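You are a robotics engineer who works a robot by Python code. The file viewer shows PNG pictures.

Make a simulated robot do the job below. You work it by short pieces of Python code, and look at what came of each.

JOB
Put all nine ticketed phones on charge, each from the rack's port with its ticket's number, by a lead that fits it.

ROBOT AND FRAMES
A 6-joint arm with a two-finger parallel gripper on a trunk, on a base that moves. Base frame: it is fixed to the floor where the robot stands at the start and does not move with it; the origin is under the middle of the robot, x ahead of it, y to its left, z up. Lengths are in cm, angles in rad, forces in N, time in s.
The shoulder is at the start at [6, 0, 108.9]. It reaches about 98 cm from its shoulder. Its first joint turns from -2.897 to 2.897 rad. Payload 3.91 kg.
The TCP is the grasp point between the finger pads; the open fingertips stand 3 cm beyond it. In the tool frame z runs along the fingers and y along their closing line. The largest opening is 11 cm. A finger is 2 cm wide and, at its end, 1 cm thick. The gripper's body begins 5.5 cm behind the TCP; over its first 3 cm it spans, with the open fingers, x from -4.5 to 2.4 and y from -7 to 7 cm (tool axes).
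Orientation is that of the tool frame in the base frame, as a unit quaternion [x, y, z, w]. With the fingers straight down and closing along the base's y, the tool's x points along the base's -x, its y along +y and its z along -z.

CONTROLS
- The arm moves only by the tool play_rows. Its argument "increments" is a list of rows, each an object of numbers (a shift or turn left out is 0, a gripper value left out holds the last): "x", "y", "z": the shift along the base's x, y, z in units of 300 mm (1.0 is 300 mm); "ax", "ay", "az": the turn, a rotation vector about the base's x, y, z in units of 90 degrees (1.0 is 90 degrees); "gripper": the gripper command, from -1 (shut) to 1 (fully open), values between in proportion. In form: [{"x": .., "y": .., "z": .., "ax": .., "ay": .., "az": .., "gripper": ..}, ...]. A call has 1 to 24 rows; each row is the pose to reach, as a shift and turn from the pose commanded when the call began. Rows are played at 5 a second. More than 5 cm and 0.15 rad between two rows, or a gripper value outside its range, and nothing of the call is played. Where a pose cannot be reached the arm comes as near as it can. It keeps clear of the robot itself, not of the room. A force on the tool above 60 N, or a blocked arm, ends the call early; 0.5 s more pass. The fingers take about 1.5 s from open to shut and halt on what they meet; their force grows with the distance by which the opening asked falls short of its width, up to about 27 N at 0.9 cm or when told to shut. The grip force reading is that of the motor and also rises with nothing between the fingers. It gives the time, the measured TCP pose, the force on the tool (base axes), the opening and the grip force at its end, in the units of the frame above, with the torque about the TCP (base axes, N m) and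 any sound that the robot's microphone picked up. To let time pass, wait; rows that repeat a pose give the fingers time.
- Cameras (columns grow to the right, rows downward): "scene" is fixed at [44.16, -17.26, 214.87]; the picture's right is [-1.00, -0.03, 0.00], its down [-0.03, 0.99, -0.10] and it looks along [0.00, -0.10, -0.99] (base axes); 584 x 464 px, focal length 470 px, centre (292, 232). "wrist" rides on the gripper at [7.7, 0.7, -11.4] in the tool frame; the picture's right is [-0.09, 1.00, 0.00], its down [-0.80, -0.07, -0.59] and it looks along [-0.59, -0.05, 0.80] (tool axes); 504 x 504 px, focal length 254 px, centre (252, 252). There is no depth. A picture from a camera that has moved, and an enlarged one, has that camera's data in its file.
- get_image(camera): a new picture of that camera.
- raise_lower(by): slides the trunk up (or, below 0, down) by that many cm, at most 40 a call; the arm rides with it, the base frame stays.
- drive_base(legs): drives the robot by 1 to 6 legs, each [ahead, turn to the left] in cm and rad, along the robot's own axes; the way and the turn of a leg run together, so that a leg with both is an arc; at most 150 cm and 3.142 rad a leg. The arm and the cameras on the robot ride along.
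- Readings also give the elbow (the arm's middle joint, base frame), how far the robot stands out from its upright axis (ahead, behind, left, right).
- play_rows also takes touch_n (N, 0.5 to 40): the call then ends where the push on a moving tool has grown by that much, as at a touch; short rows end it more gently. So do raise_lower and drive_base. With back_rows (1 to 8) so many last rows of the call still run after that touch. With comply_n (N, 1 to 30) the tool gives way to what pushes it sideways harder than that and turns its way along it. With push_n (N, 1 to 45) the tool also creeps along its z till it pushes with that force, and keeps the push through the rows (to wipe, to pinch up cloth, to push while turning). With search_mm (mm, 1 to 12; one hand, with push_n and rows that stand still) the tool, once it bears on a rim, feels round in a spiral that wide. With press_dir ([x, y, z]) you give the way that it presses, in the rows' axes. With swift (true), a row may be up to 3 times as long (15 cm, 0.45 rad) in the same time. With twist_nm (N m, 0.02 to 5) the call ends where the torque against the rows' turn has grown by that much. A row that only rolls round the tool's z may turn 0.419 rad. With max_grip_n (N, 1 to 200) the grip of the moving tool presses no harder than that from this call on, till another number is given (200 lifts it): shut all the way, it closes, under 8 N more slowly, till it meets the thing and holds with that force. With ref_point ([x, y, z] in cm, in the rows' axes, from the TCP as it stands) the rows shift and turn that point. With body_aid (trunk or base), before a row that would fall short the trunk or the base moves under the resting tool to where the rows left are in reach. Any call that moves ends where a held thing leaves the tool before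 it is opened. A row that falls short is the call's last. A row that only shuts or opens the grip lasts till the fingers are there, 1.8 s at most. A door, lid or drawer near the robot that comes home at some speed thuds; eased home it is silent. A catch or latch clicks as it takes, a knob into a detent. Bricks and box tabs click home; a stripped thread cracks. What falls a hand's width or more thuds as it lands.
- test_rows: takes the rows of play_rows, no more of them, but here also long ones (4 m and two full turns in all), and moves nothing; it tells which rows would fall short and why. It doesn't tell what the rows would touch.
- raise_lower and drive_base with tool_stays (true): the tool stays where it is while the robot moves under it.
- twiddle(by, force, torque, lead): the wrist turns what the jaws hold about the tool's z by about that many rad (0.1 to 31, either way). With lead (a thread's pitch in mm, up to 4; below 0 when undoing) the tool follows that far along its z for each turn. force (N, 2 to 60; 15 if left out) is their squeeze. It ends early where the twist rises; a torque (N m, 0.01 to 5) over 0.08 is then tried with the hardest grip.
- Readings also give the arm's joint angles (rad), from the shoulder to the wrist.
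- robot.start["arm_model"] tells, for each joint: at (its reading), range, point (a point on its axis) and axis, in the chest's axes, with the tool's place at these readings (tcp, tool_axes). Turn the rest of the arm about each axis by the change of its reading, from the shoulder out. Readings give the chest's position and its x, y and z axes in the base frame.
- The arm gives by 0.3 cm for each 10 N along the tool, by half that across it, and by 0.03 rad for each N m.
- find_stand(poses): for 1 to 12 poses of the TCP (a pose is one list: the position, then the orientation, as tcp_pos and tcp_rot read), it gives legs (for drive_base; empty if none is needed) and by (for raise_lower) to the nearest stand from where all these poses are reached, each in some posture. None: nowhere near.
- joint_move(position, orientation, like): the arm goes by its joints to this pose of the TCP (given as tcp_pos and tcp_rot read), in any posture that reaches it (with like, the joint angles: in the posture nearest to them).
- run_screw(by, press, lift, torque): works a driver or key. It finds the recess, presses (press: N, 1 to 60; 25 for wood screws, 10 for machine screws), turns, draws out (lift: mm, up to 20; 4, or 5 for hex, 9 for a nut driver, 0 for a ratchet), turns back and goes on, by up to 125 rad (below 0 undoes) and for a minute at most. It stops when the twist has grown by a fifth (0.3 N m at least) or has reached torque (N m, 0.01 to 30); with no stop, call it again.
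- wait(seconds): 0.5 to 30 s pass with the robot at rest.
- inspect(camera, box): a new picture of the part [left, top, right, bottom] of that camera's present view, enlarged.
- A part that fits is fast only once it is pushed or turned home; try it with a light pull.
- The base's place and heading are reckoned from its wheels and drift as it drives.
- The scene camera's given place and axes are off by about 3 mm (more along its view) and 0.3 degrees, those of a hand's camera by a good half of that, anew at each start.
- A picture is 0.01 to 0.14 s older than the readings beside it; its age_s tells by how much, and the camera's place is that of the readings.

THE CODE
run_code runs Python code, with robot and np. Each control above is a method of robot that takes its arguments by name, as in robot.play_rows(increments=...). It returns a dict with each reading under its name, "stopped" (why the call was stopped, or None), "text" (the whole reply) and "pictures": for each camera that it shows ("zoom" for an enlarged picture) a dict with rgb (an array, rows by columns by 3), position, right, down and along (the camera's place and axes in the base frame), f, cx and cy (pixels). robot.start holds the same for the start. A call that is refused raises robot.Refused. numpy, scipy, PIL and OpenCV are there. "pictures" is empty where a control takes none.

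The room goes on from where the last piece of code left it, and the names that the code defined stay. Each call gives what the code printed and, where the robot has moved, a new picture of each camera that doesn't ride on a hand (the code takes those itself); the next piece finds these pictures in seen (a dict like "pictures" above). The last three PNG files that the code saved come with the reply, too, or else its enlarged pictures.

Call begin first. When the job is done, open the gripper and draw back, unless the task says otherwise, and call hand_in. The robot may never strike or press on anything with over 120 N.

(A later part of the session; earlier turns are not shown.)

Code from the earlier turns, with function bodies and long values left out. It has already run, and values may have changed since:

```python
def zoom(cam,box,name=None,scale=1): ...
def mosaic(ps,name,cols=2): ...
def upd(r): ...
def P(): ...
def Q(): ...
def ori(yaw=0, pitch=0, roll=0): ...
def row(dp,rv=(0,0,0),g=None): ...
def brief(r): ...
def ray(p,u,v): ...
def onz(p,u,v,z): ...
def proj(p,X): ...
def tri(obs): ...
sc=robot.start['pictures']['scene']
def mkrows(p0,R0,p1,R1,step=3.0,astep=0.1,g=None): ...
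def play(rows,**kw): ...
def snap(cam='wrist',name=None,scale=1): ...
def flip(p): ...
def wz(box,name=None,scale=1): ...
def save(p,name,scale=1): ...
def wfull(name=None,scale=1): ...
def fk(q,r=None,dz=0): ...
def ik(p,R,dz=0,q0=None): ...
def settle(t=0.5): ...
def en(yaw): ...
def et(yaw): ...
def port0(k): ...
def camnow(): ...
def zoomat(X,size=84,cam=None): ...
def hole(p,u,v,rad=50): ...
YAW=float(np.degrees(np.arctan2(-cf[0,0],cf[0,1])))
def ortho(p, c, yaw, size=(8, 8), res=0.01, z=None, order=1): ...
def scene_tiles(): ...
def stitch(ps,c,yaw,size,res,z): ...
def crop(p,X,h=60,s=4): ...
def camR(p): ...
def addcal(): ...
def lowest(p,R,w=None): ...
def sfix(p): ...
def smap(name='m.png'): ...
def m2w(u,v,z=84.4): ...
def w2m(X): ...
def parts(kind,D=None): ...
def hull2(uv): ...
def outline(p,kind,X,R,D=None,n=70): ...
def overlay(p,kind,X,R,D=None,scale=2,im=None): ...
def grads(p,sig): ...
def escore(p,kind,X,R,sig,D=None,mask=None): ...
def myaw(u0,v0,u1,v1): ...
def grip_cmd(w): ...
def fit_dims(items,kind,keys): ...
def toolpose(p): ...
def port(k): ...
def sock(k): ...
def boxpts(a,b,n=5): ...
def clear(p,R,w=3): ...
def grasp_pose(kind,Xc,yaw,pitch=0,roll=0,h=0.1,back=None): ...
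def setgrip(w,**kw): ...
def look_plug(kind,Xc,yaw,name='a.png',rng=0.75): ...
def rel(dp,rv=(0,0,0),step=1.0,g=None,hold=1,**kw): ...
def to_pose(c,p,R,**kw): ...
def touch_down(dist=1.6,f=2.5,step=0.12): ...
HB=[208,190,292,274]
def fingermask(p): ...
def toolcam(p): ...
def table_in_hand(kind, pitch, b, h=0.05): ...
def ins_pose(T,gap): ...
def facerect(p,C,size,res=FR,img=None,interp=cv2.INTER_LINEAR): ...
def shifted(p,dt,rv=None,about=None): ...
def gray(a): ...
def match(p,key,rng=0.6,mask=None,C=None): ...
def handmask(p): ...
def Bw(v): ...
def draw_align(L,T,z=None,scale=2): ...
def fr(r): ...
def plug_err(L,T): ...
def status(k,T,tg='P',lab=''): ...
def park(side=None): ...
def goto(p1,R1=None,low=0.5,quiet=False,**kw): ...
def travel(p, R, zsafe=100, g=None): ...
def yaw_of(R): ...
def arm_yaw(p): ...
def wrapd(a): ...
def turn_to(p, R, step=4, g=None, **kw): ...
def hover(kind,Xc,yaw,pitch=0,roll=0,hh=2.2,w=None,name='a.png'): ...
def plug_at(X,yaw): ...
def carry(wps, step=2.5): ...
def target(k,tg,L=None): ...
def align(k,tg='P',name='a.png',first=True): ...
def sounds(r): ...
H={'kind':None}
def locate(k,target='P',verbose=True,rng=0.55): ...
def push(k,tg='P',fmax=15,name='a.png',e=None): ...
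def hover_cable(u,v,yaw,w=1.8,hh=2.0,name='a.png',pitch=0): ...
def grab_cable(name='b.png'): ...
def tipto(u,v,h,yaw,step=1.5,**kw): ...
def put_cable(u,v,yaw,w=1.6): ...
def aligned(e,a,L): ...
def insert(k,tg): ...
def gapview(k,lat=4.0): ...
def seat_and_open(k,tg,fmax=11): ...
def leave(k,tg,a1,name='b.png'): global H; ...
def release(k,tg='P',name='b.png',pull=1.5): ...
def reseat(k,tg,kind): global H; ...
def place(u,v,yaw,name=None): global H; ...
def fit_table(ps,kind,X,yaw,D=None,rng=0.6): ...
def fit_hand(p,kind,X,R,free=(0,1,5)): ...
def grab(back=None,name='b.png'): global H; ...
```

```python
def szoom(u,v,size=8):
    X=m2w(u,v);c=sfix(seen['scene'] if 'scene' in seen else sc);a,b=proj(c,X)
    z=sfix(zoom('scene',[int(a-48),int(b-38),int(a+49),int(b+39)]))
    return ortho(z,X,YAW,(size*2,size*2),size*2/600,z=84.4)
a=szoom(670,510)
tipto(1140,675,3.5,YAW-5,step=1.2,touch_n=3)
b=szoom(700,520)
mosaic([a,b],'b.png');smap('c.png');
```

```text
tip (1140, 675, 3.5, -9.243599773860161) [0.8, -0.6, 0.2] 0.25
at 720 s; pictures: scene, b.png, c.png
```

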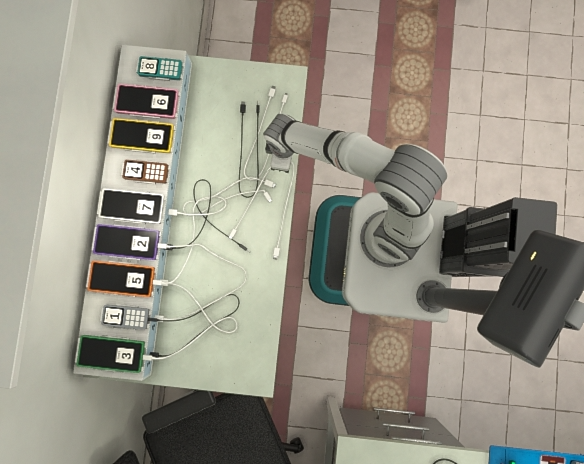

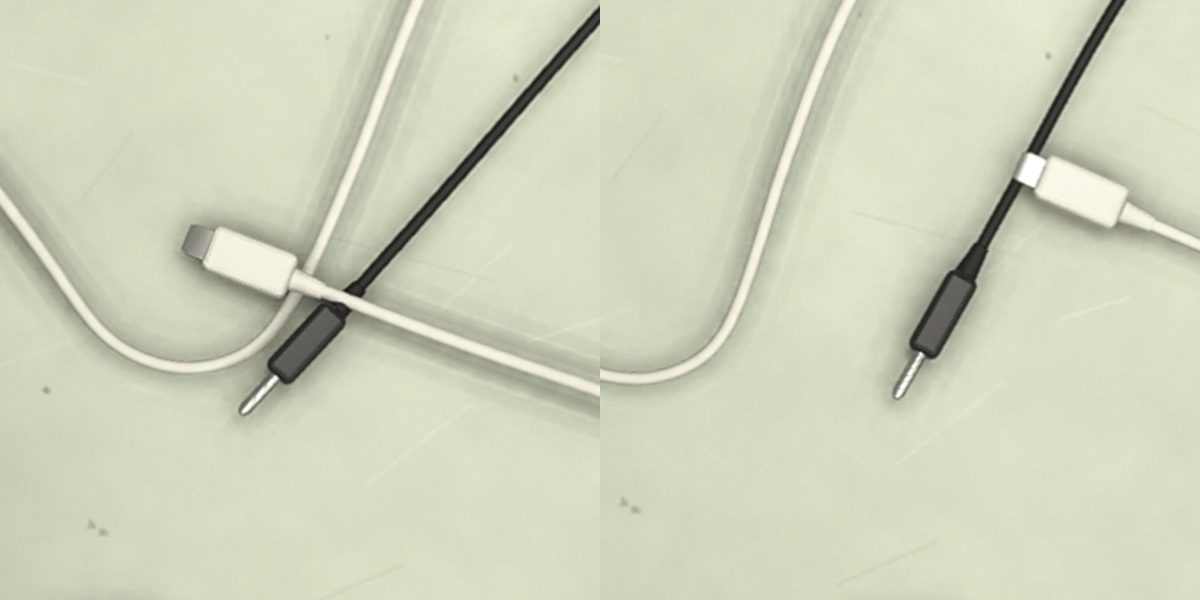

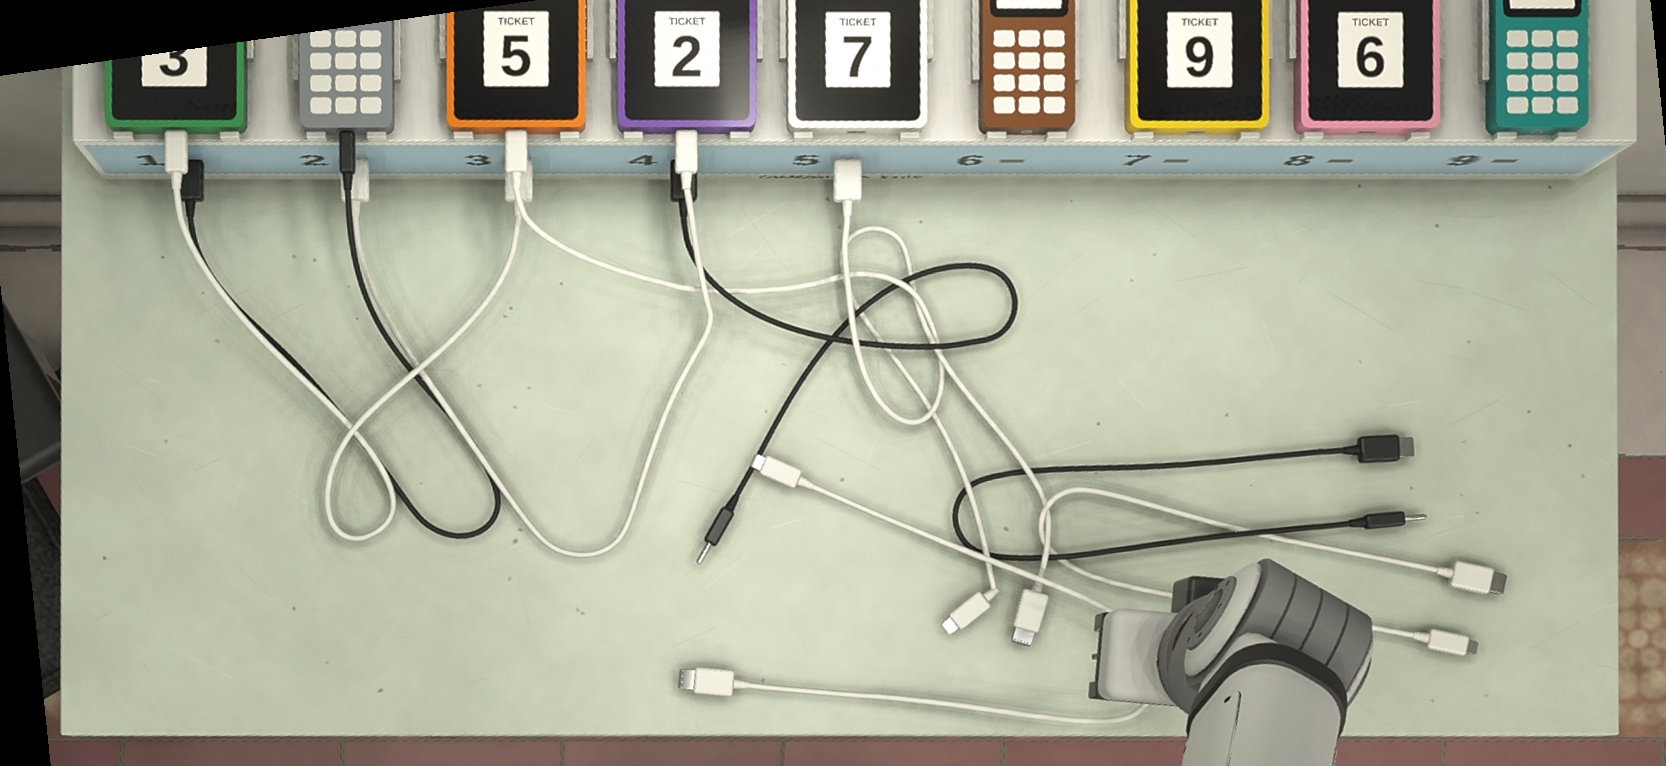

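```python
tipto(1110,660,12,YAW-5,step=1.5,touch_n=3)
tipto(1000,630,22,YAW,step=1.5)
tipto(850,610,30,YAW,step=1.5)
tipto(780,620,35,YAW,step=1.5)
a=wfull()
tipto(400,655,35,YAW,step=1.5);r=settle(3);sounds(r)
b=wfull();mosaic([a,b],'b.png');smap('c.png');
```

```text
tip (1110, 660, 12, -9.243599773860161) [-0.2, 0.0, -0.5] 0.24 
  tip (1000, 630, 22, -4.2435997738601605) [0.3, -1.0, 1.1] 0.24 
  tip (850, 610, 30, -4.2435997738601605) [-0.8, 1.0, 0.0] 0.24 
  tip (780, 620, 35, -4.2435997738601605) [0.1, -0.2, 0.1] 0.24 
  tip (400, 655, 35, -4.2435997738601605) [-0.5, -0.6, -0.6] 0.24
at 739 s; pictures: scene, b.png, c.png
```

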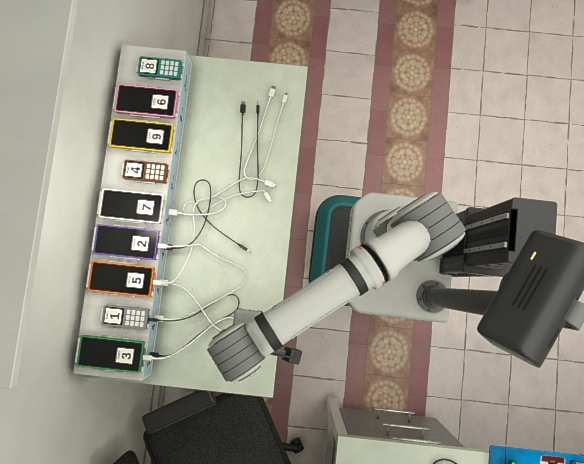

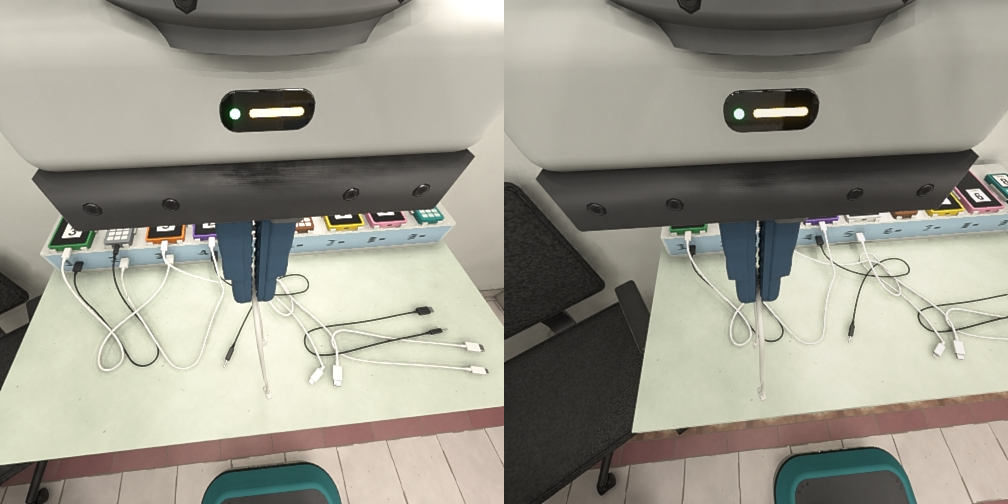

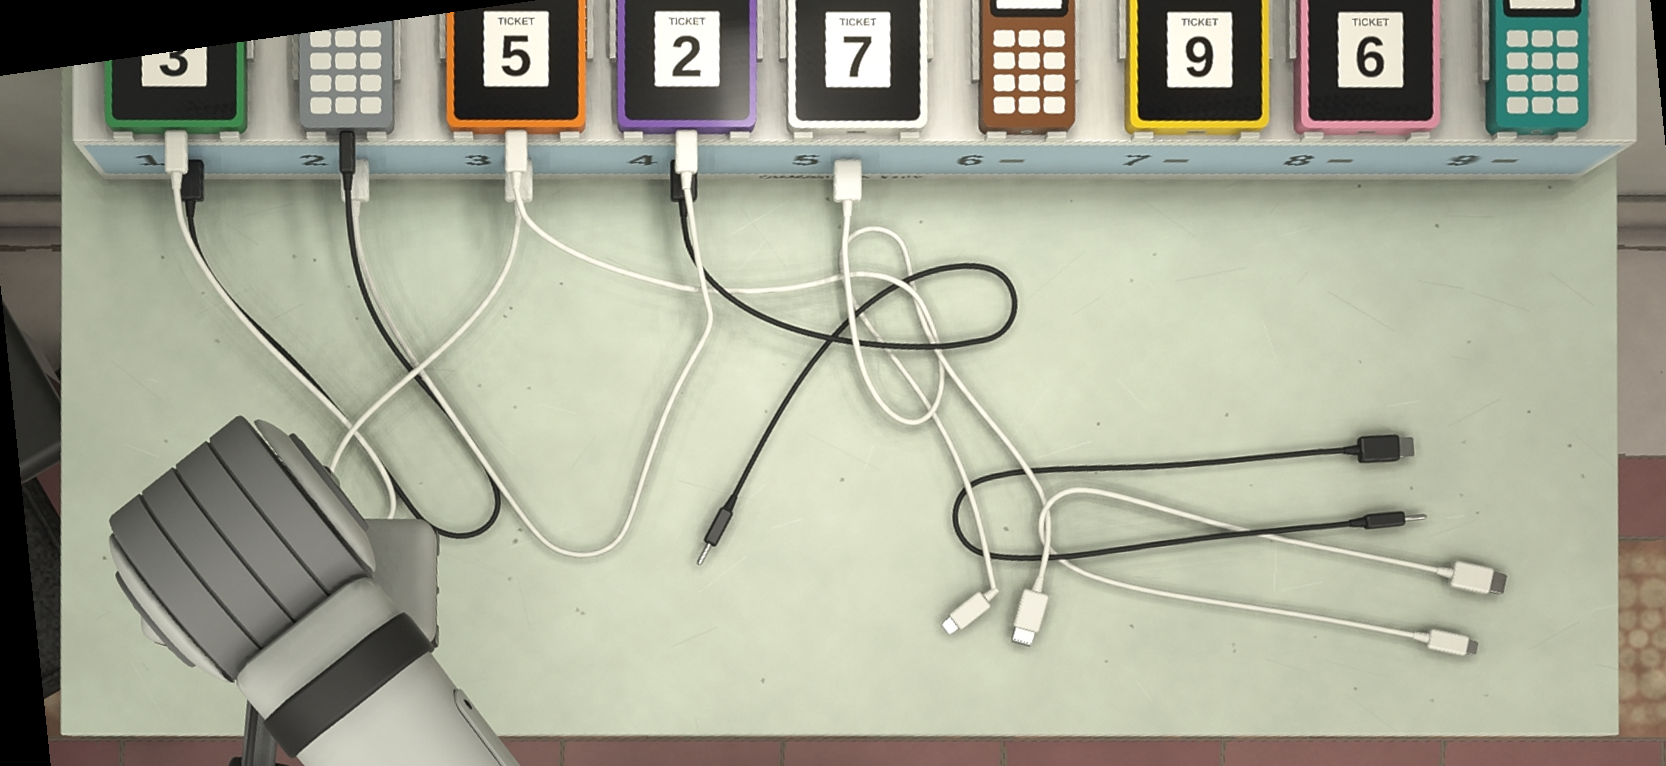

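```python
for uv in ((258,397),(254,347)):
    print([np.round(w2m(onz(b,*uv,z))) for z in (90,91,92)])
c=camnow();z=zoomat(onz(b,256,372,91),84,c);save(z,'a.png')
```

```text
[array([406., 697.]), array([405., 699.]), array([405., 701.])]
[array([408., 576.]), array([407., 580.]), array([407., 585.])]
at 739 s; pictures: a.png
```

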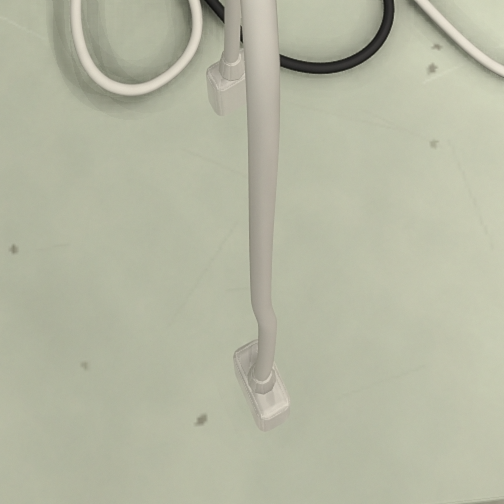

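```python
tipto(385,645,29,YAW,step=1.0);settle(1)
tipto(440,645,26,YAW,step=0.8)
tipto(555,648,21.5,YAW,step=1.2)
tipto(705,652,14.5,YAW,step=1.2)
tipto(815,655,7,YAW,step=1.2)
tipto(865,658,2,YAW,step=1.2)
put_cable(865,658,YAW)
park();smap('a.png');
```

```text
tip (385, 645, 29, -4.2435997738601605) [0.2, 0.0, -0.2] 0.24 
  tip (440, 645, 26, -4.2435997738601605) [-0.3, 0.5, 0.5] 0.24 
  tip (555, 648, 21.5, -4.2435997738601605) [0.5, 0.1, 0.2] 0.24 
  tip (705, 652, 14.5, -4.2435997738601605) [-0.3, 0.0, -0.7] 0.24 
  tip (815, 655, 7, -4.2435997738601605) [0.0, 0.1, 0.7] 0.24 
  tip (865, 658, 2, -4.2435997738601605) [-0.1, 0.7, -0.2] 0.24 
  tip (865, 658, 0.9, -4.2435997738601605) [0.1, 0.2, 0.2] 0.24
at 759 s; pictures: scene, a.png
```

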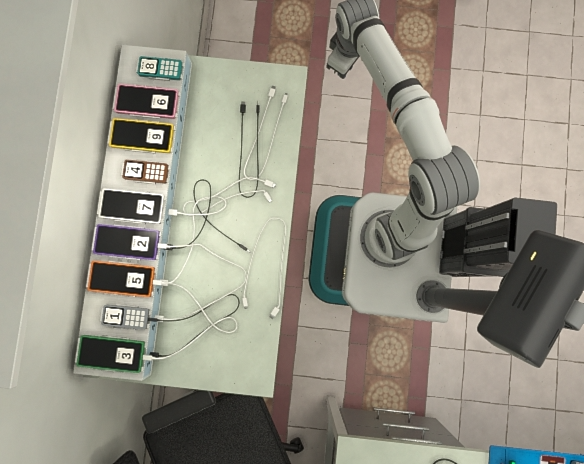

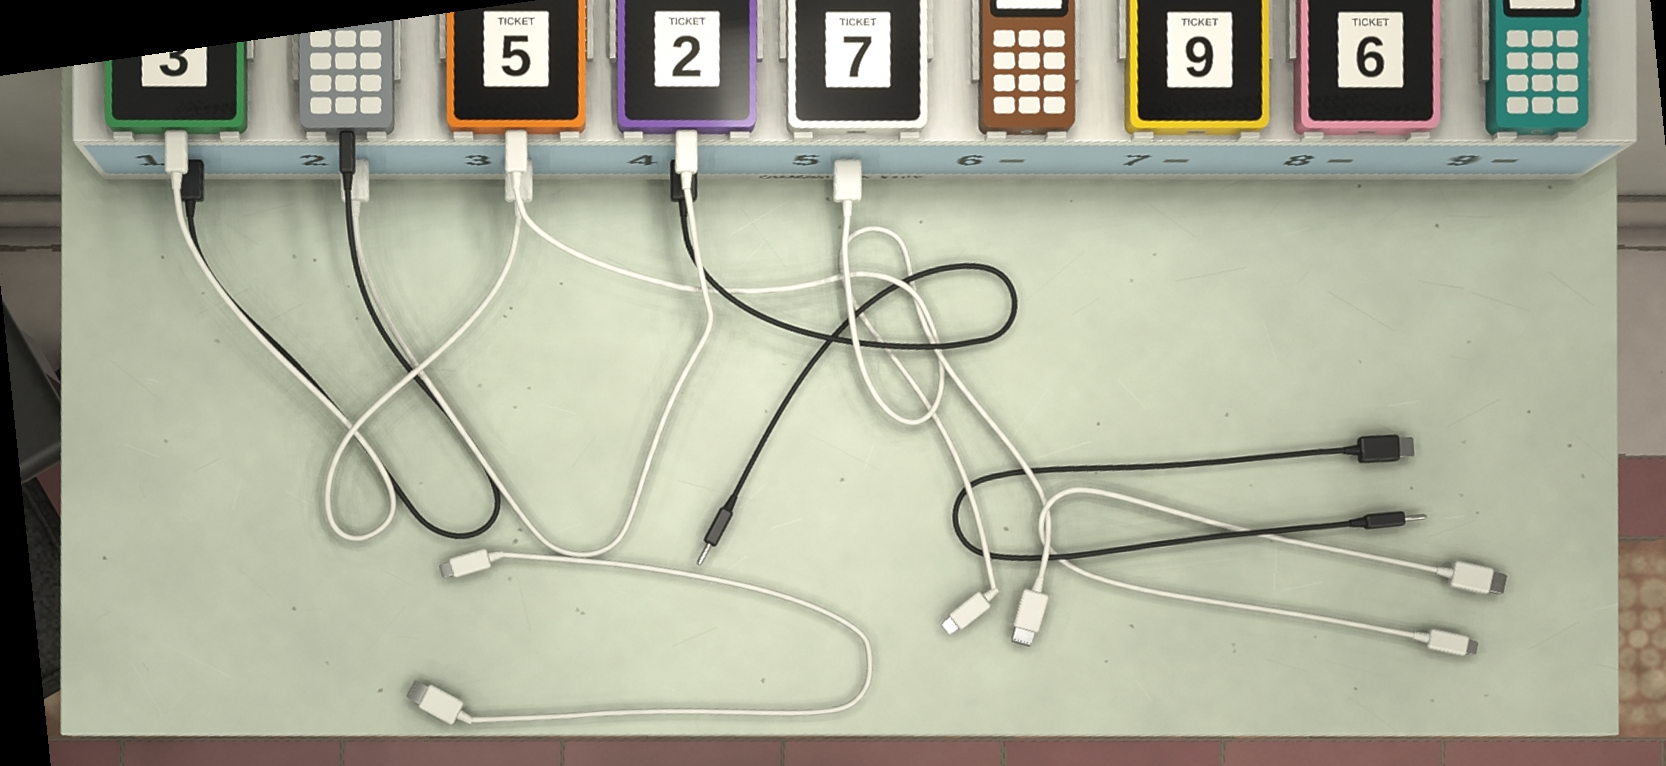

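```python
yc=myaw(1025,462,975,398);print(yc)
hover_cable(998,427,yc,w=1.5)
```

```text
33.75513266864449
clear (6.51, 12.72)
at 763 s; pictures: scene, a.png
```

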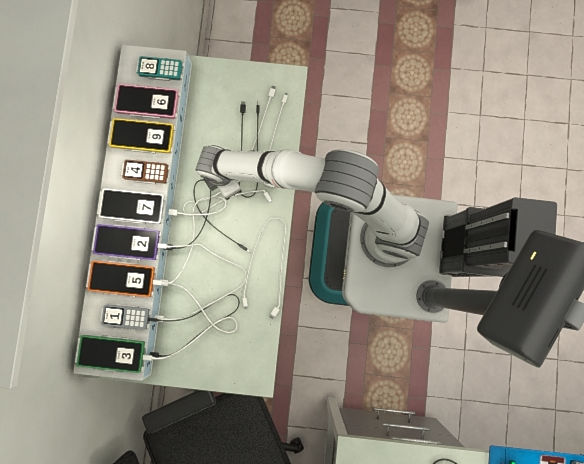

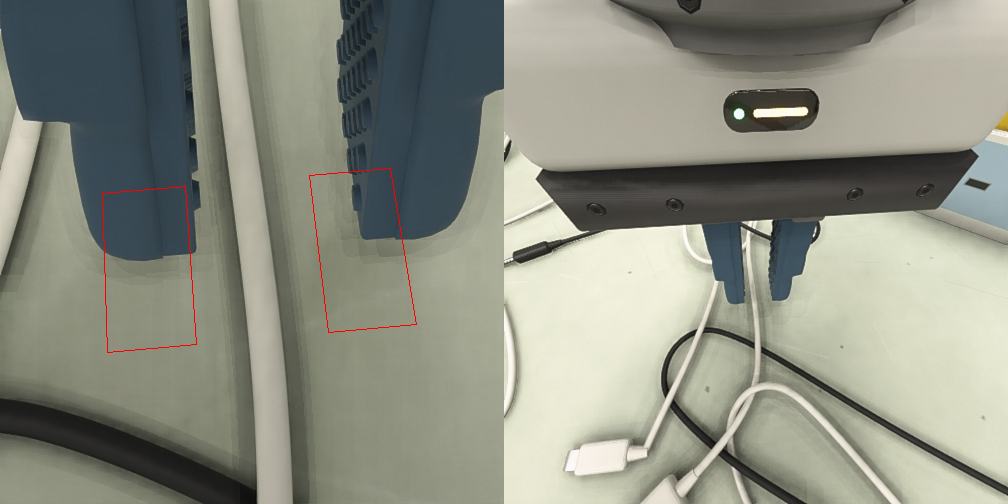

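```python
grab_cable('p.png')
ws=[]
for u,v,h in ((1000,400,5),(1010,350,9),(1020,330,13)):
    r=tipto(u,v,h,yc,step=1.0,touch_n=2.5);ws.append(wfull())
    if r['stopped']:break
mosaic(ws,'b.png',3);smap('c.png');
```

```text
touch t=766.2 p=[63.54, -42.57, 87.02] F=[0.5, 0.2, 0.6] T=[0.03, 0.0, 0.0] w=1.50 gf=0.0 stop=stopped in row 8: the force on the tool changed by as much as was asked; the commanded pose now lies on the row's line, as far along as the tool got
dz -0.08
grip t=768.0 p=[63.64, -42.56, 87.03] F=[0.0, 0.4, -0.1] T=[-0.01, -0.02, 0.01] w=0.23 gf=27.7 stop=None
t=768.8 p=[63.62, -42.64, 88.6] F=[-0.3, 0.1, -1.5] T=[0.03, -0.01, 0.02] w=0.23 gf=27.2 stop=None
  tip (1000, 400, 5, np.float64(33.75513266864449)) [-0.7, 0.4, -0.7] 0.23 
  tip (1010, 350, 9, np.float64(33.75513266864449)) [0.5, -1.3, 0.4] 0.23 
  tip (1020, 330, 13, np.float64(33.75513266864449)) [-0.2, -0.5, -0.2] 0.23
at 777 s; pictures: scene, p.png, b.png, c.png
```

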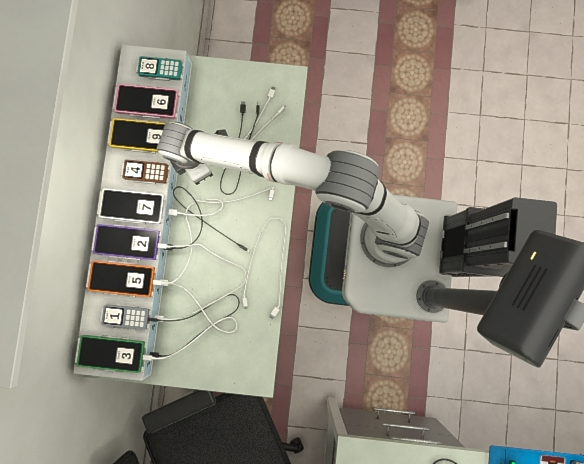

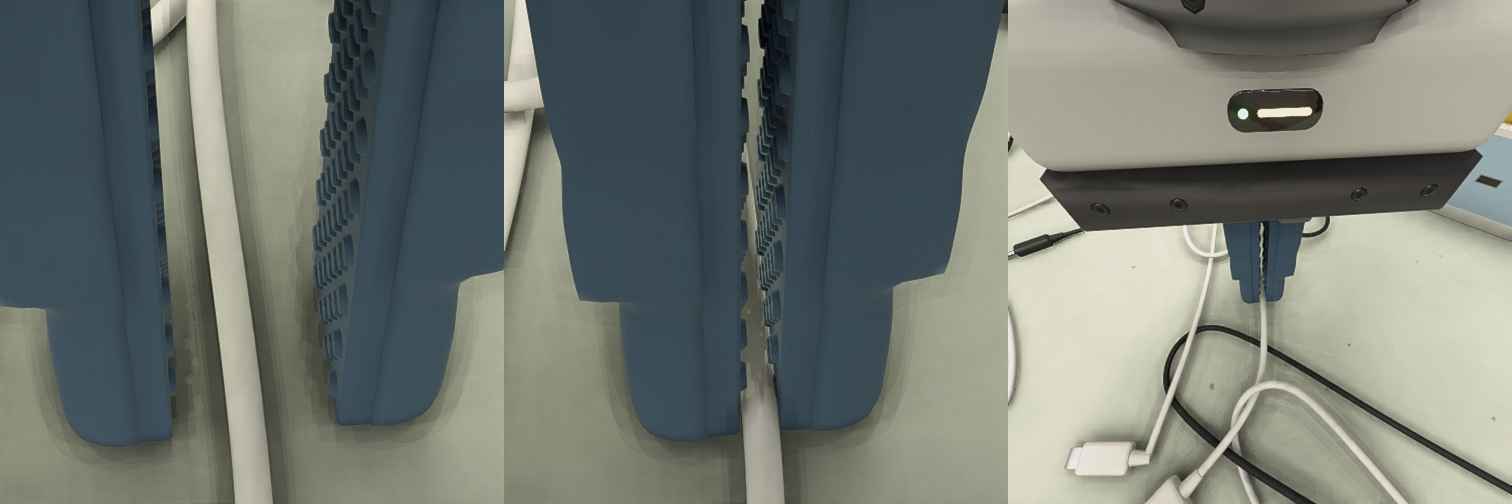

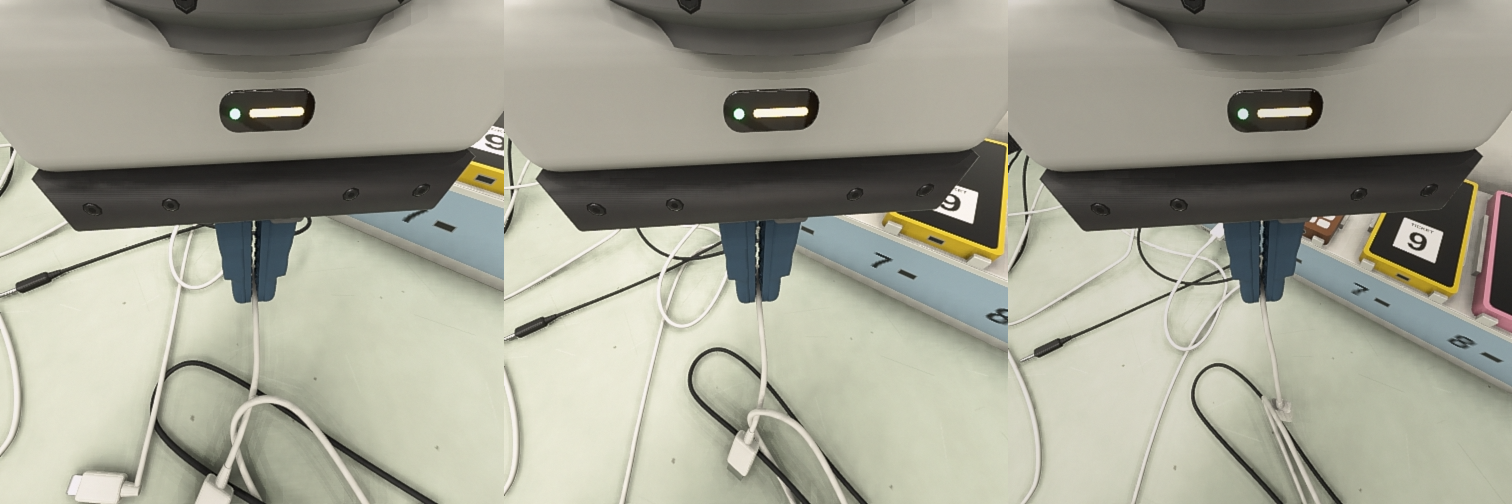

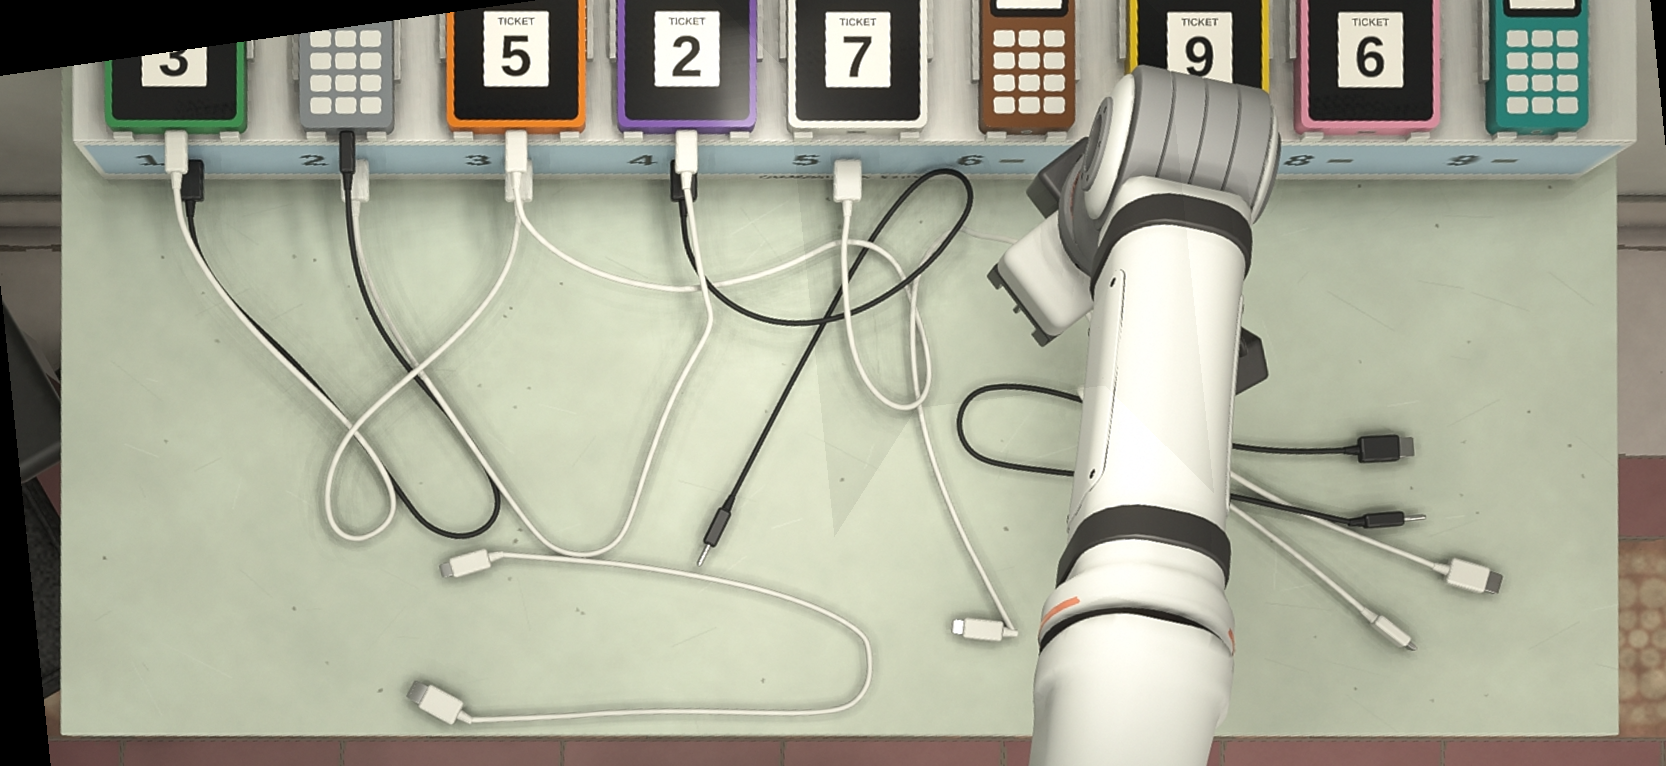

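```python
z=wz([190,50,280,140],'a.png',2)
r=settle(2);print(r['mean force'])
z=wz([150,0,330,180],'b.png',2)
```

```text
[-0.05, 0.1, -0.24]
at 779 s; pictures: scene, a.png, b.png
```

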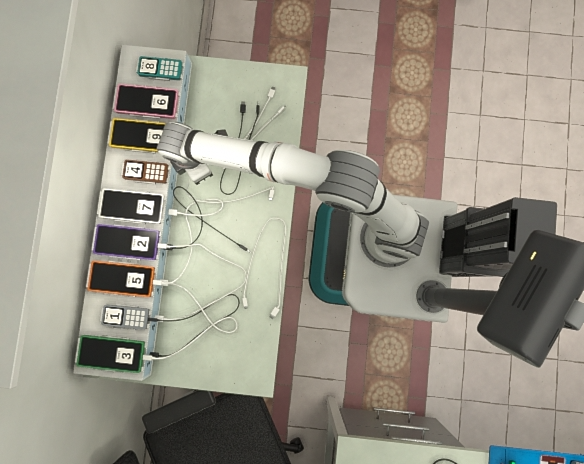

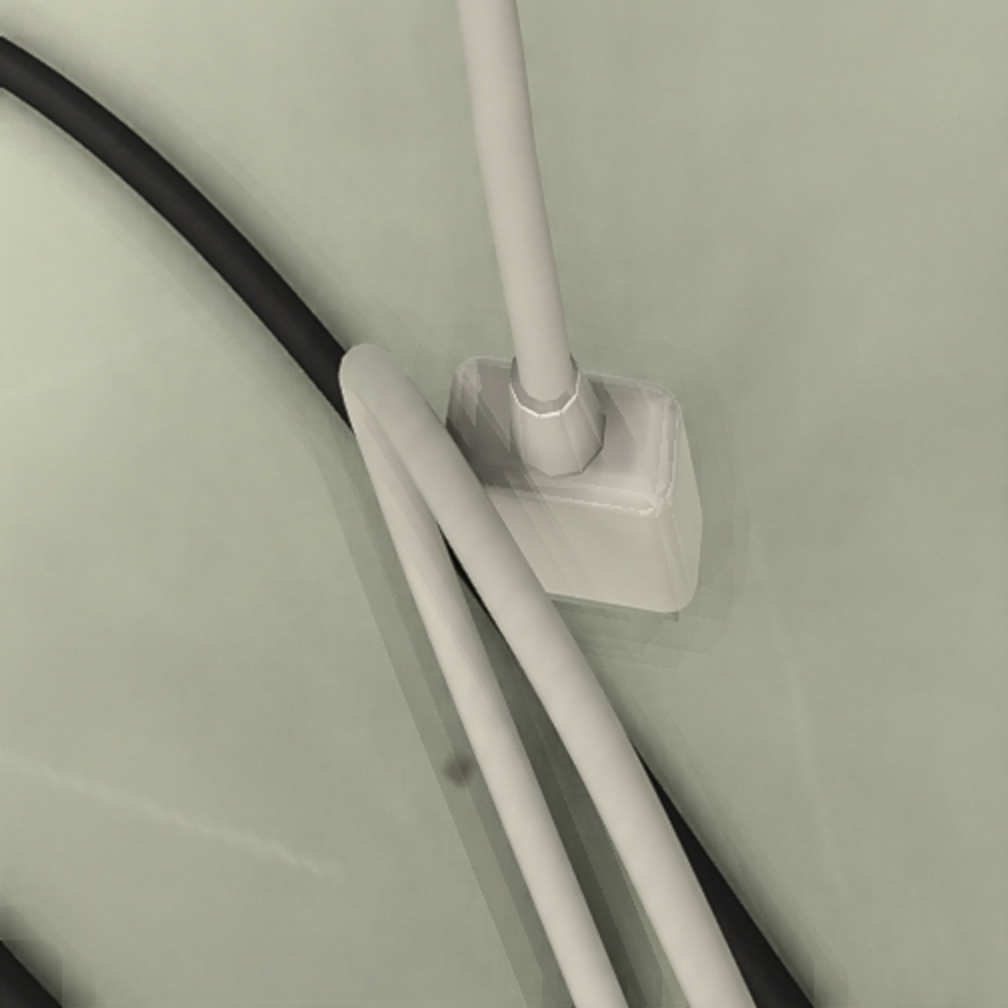

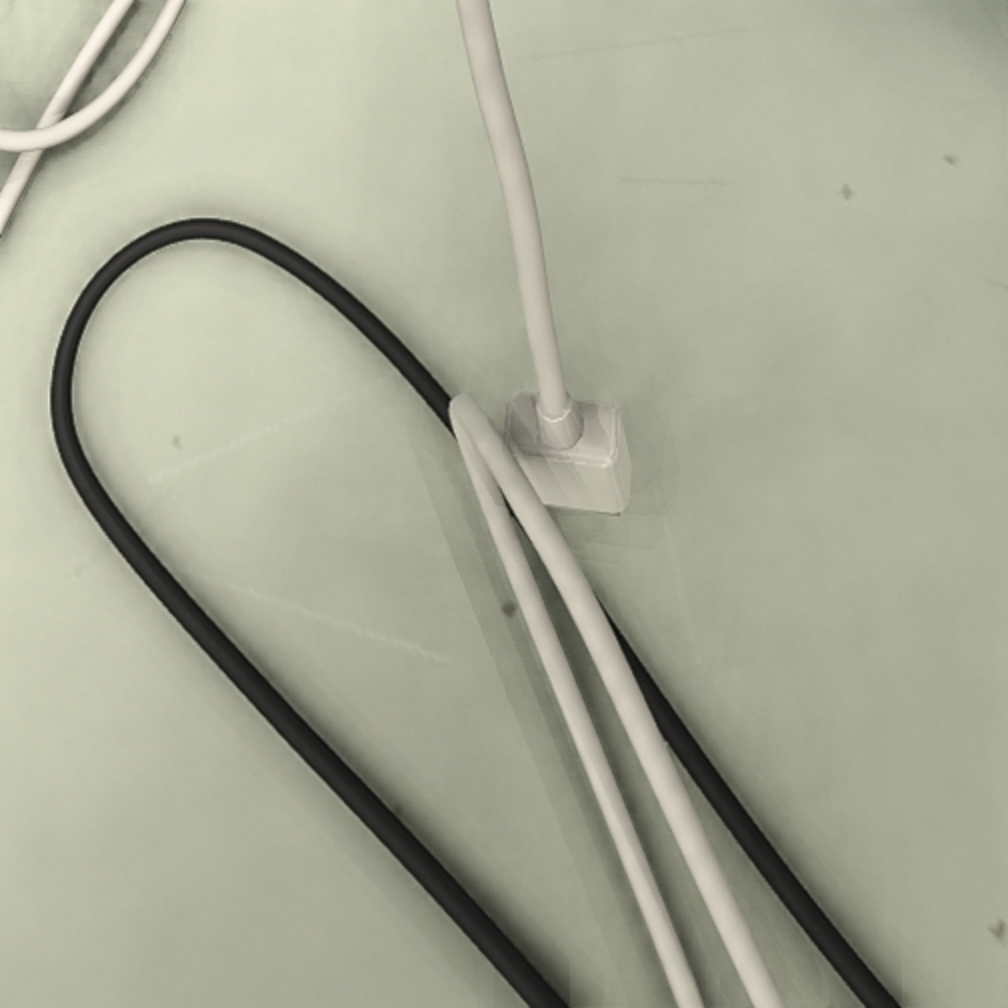

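```python
tipto(1025,315,15.5,yc+5,step=0.8,touch_n=2.5)
tipto(1140,305,15,65,step=1.0,touch_n=2.5);settle(1.5)
a=wfull()
tipto(1140,308,12.5,70,step=0.8)
tipto(1100,315,9.5,78,step=0.8)
tipto(1060,325,5,82,step=0.8)
tipto(1040,330,1.8,84,step=0.8)
b=wfull();mosaic([a,b],'b.png')
put_cable(1040,330,84)
park();smap('a.png');
```

```text
tip (1025, 315, 15.5, np.float64(38.75513266864449)) [0.5, -0.3, -0.3] 0.23 
  tip (1140, 305, 15, 65) [-0.9, 0.3, 0.5] 0.22 
  tip (1140, 308, 12.5, 70) [0.3, 1.0, 0.2] 0.25 
  tip (1100, 315, 9.5, 78) [-0.7, 0.5, 0.9] 0.25 
  tip (1060, 325, 5, 82) [0.2, -1.0, 0.4] 0.25 
  tip (1040, 330, 1.8, 84) [0.0, 0.2, -0.6] 0.25 
  tip (1040, 330, 0.9, 84) [0.7, 0.0, 0.1] 0.25
at 801 s; pictures: scene, b.png, a.png
```

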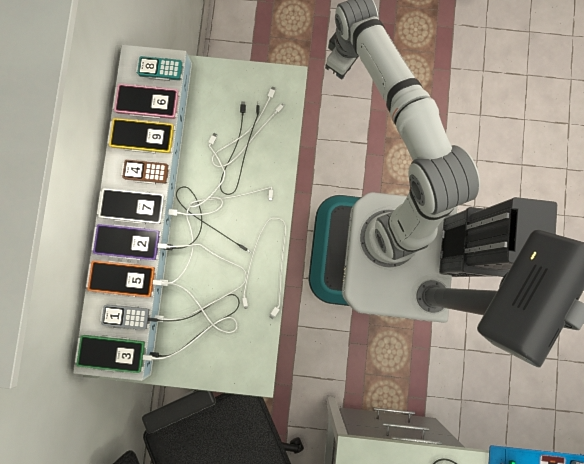

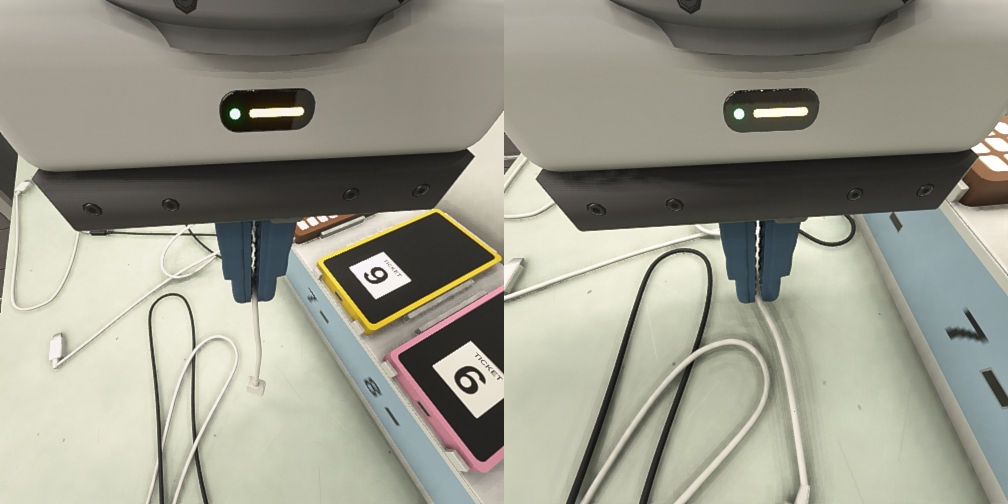

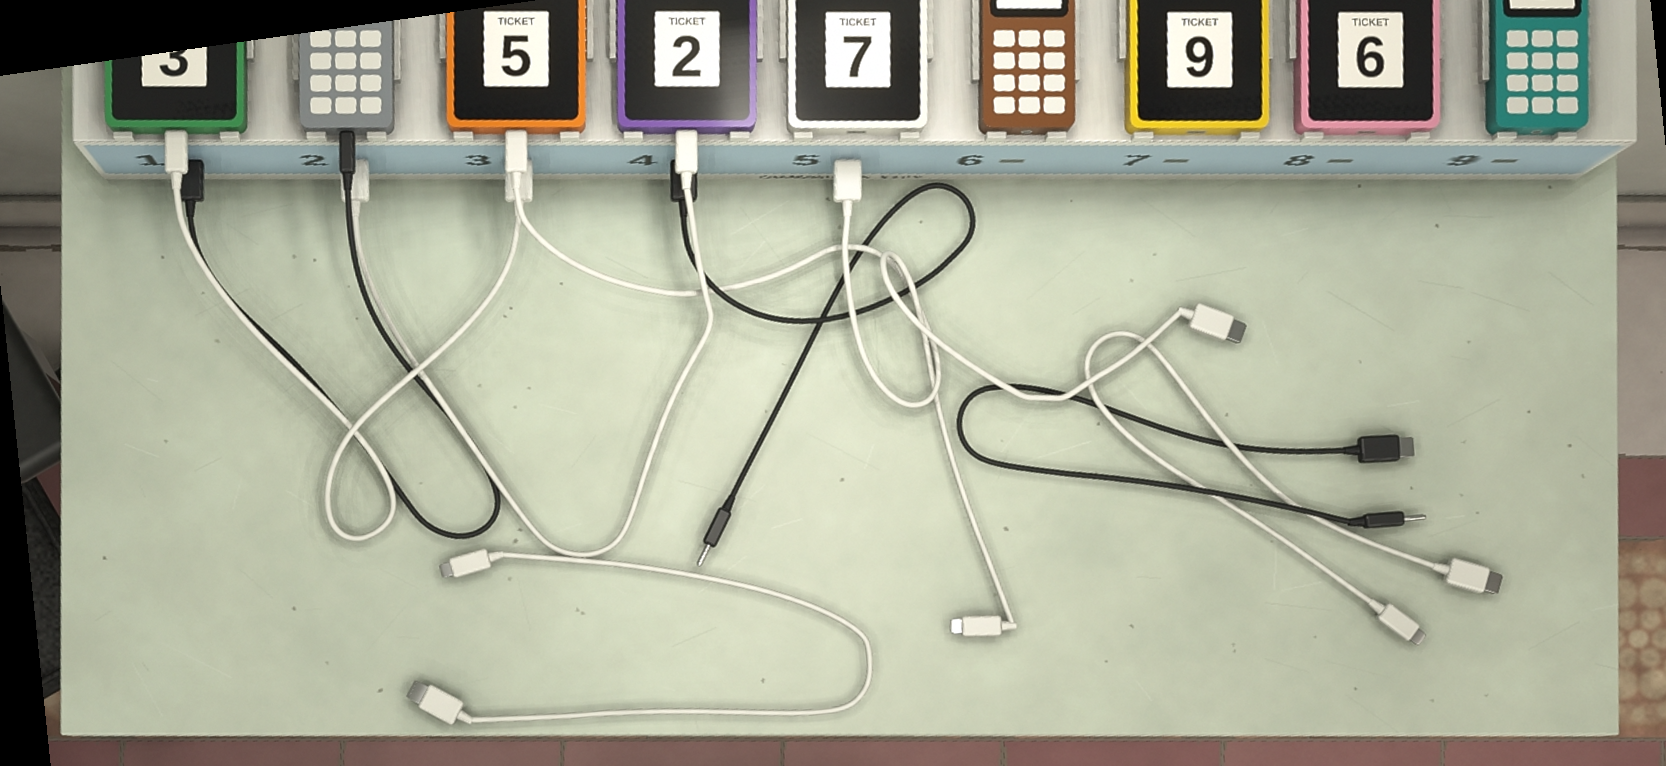

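```python
hover('A',m2w(1212,323),myaw(1192,316,1243,333))
```

```text
clear (1.34, 6.06) j7 -85
fit [ 69.06 -55.86  84.36] -114.7 score 4.09 shift [0.15 0.08]
at 805 s; pictures: scene, a.png
```

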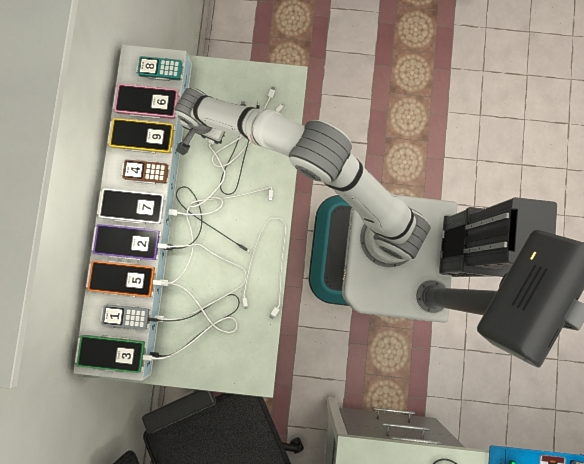

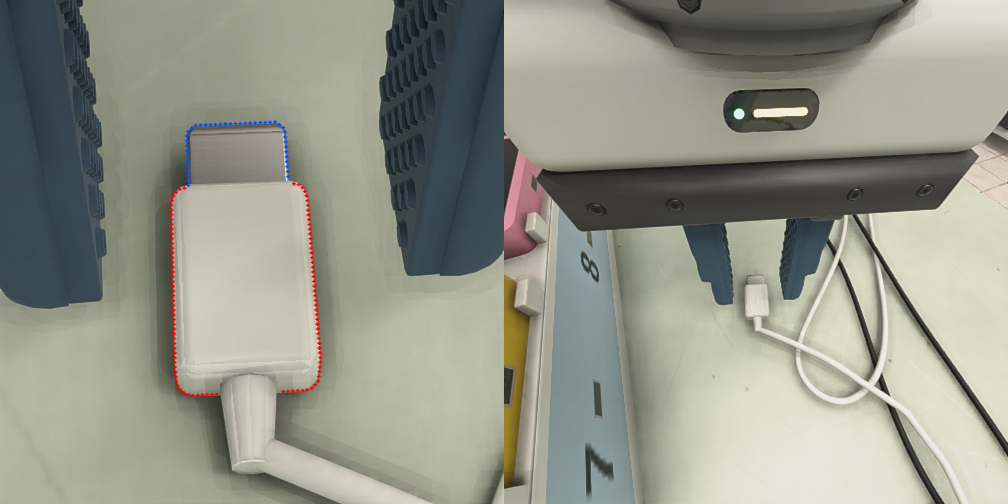

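```python
if grab(back=1.35):
    carry([(1230,335,6,-100),(1167,290,6.5,YAW)],step=1.5)
    save(overlay(toolcam(wz(HB)),H['kind'],H['X'],H['R'],scale=1),'a.png')
```

```text
touch t=809.0 p=[69.01, -55.66, 86.9] F=[0.4, -0.4, 1.5] T=[-0.01, 0.02, 0.02] w=2.96 gf=0.0 stop=stopped in row 11: the force on the tool changed by as much as was asked; the commanded pose now lies on the row's line, as far along as the tool got
grip t=810.7 p=[68.98, -55.7, 86.98] F=[0.1, -0.7, -0.8] T=[0.03, 0.0, 0.0] w=1.51 gf=26.7 stop=None
in hand [-1.477 -0.05   2.69 ] [ 0.047 -0.005] 3.71
  at (1230, 335, 6, -100) F [-1.1, -0.3, -0.7] w 1.51 
  at (1167, 290, 6.5, -4.2435997738601605) F [0.1, -0.5, 0.0] w 1.52
at 816 s; pictures: scene, b.png, a.png
```

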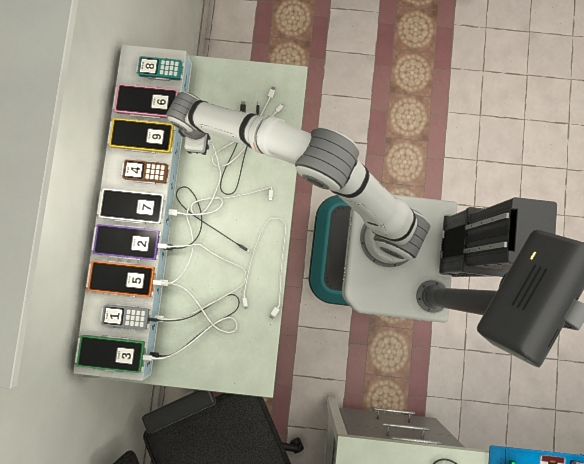

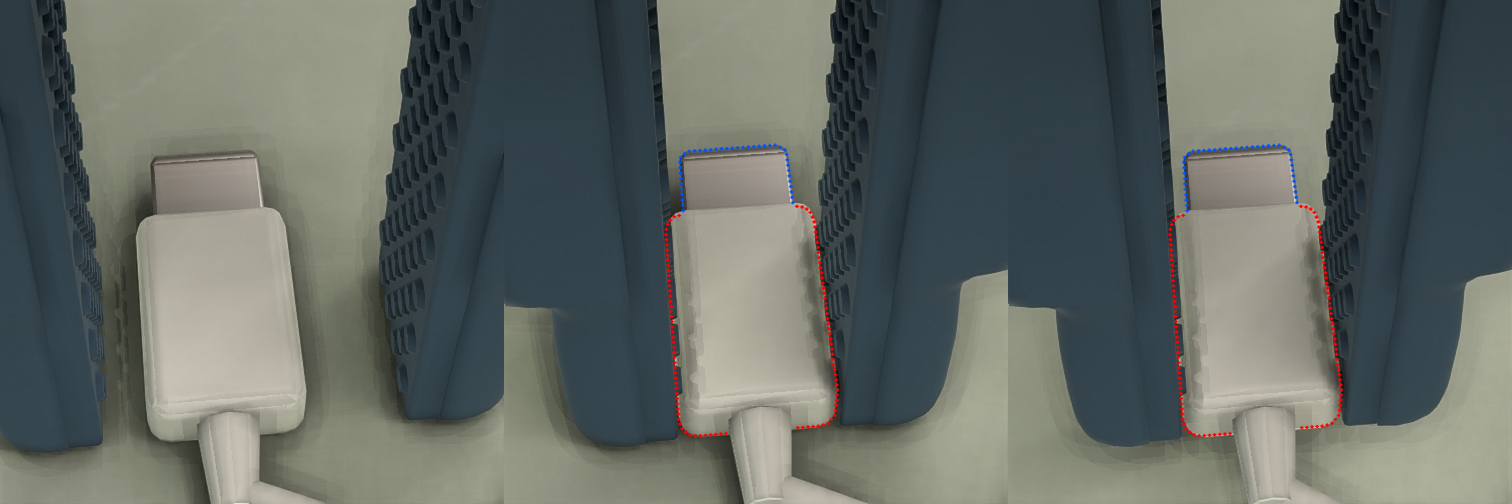

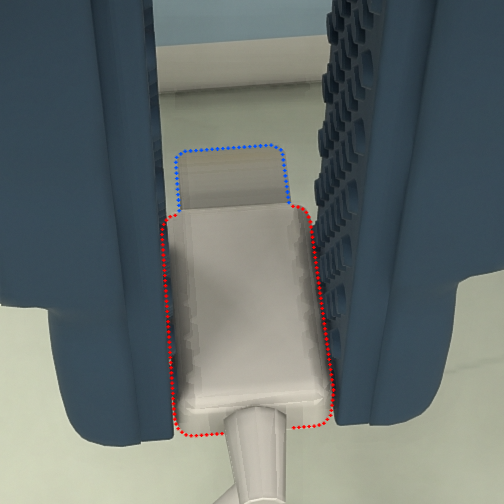

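```python
insert(7,'P')
```

```text
feats [('D6', 0.99), ('P6', 0.92), ('P7', 0.97), ('D8', 0.99), ('P8', 0.99), ('D9', 0.99), ('P9', 1.0)] res [-1.6  0.5  2.5 -0.7 -0.3  0.  -0.1  0.6 -0.6 -0.2  1.4 -0.1  0.2 -0.4] corr [-0.14  0.04  0.19] [-0.09  0.01 -0.13]
   [-1.509  0.165  0.008] [-0.4   0.4  -0.24] F [0.2 0.1 0.2] 7
   [-0.348  0.04  -0.042] [-0.41  0.29 -0.27] F [-0.5 -0.2 -0.1] 6
   [-0.33   0.057 -0.062] [ 0.16 -0.11  0.26] F [ 0.1  0.  -0.2] 6
   [-0.302 -0.047  0.005] [ 0.21 -0.03  0.29] F [ 0.1  0.2 -0.2] 6
   [-0.385 -0.051  0.077] [ 0.15 -0.02  0.24] F [-0.2  0.  -0.3] 6
   [-0.353  0.056  0.002] [ 0.15 -0.07  0.25] F [ 0.1  0.1 -0.2] 6
 push [ 0.162 -0.061  0.003] [0.22 0.05 0.29] F [-3.3  0.   1.7] 5
 push [ 0.329 -0.013  0.008] [0.2  0.23 0.27] F [-6.6  0.4  0.9] 5
 push [ 0.442 -0.012  0.007] [0.2  0.59 0.22] F [-10.1  -0.6   0.9] 5
   >> heard: snap
 push [ 0.83  -0.032 -0.003] [0.48 0.63 0.41] F [-9.2  1.1  0.4] 4
 push [ 0.916 -0.032 -0.007] [0.46 0.78 0.36] F [-14.1   1.7   1.3] 4
 push [ 0.919 -0.03  -0.009] [0.44 1.13 0.31] F [-18.8   1.5   1.6] 4
home 0.92
holds [ 0.916 -0.031  0.001] F [1.8 0.1 0.5]
  seated [ 0.919 -0.039 -0.008] [-12.9  -0.2   1.2]
  open at [-2.4  0.1  0.4]
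at 858 s; pictures: scene, a.png, b.png, c.png
```

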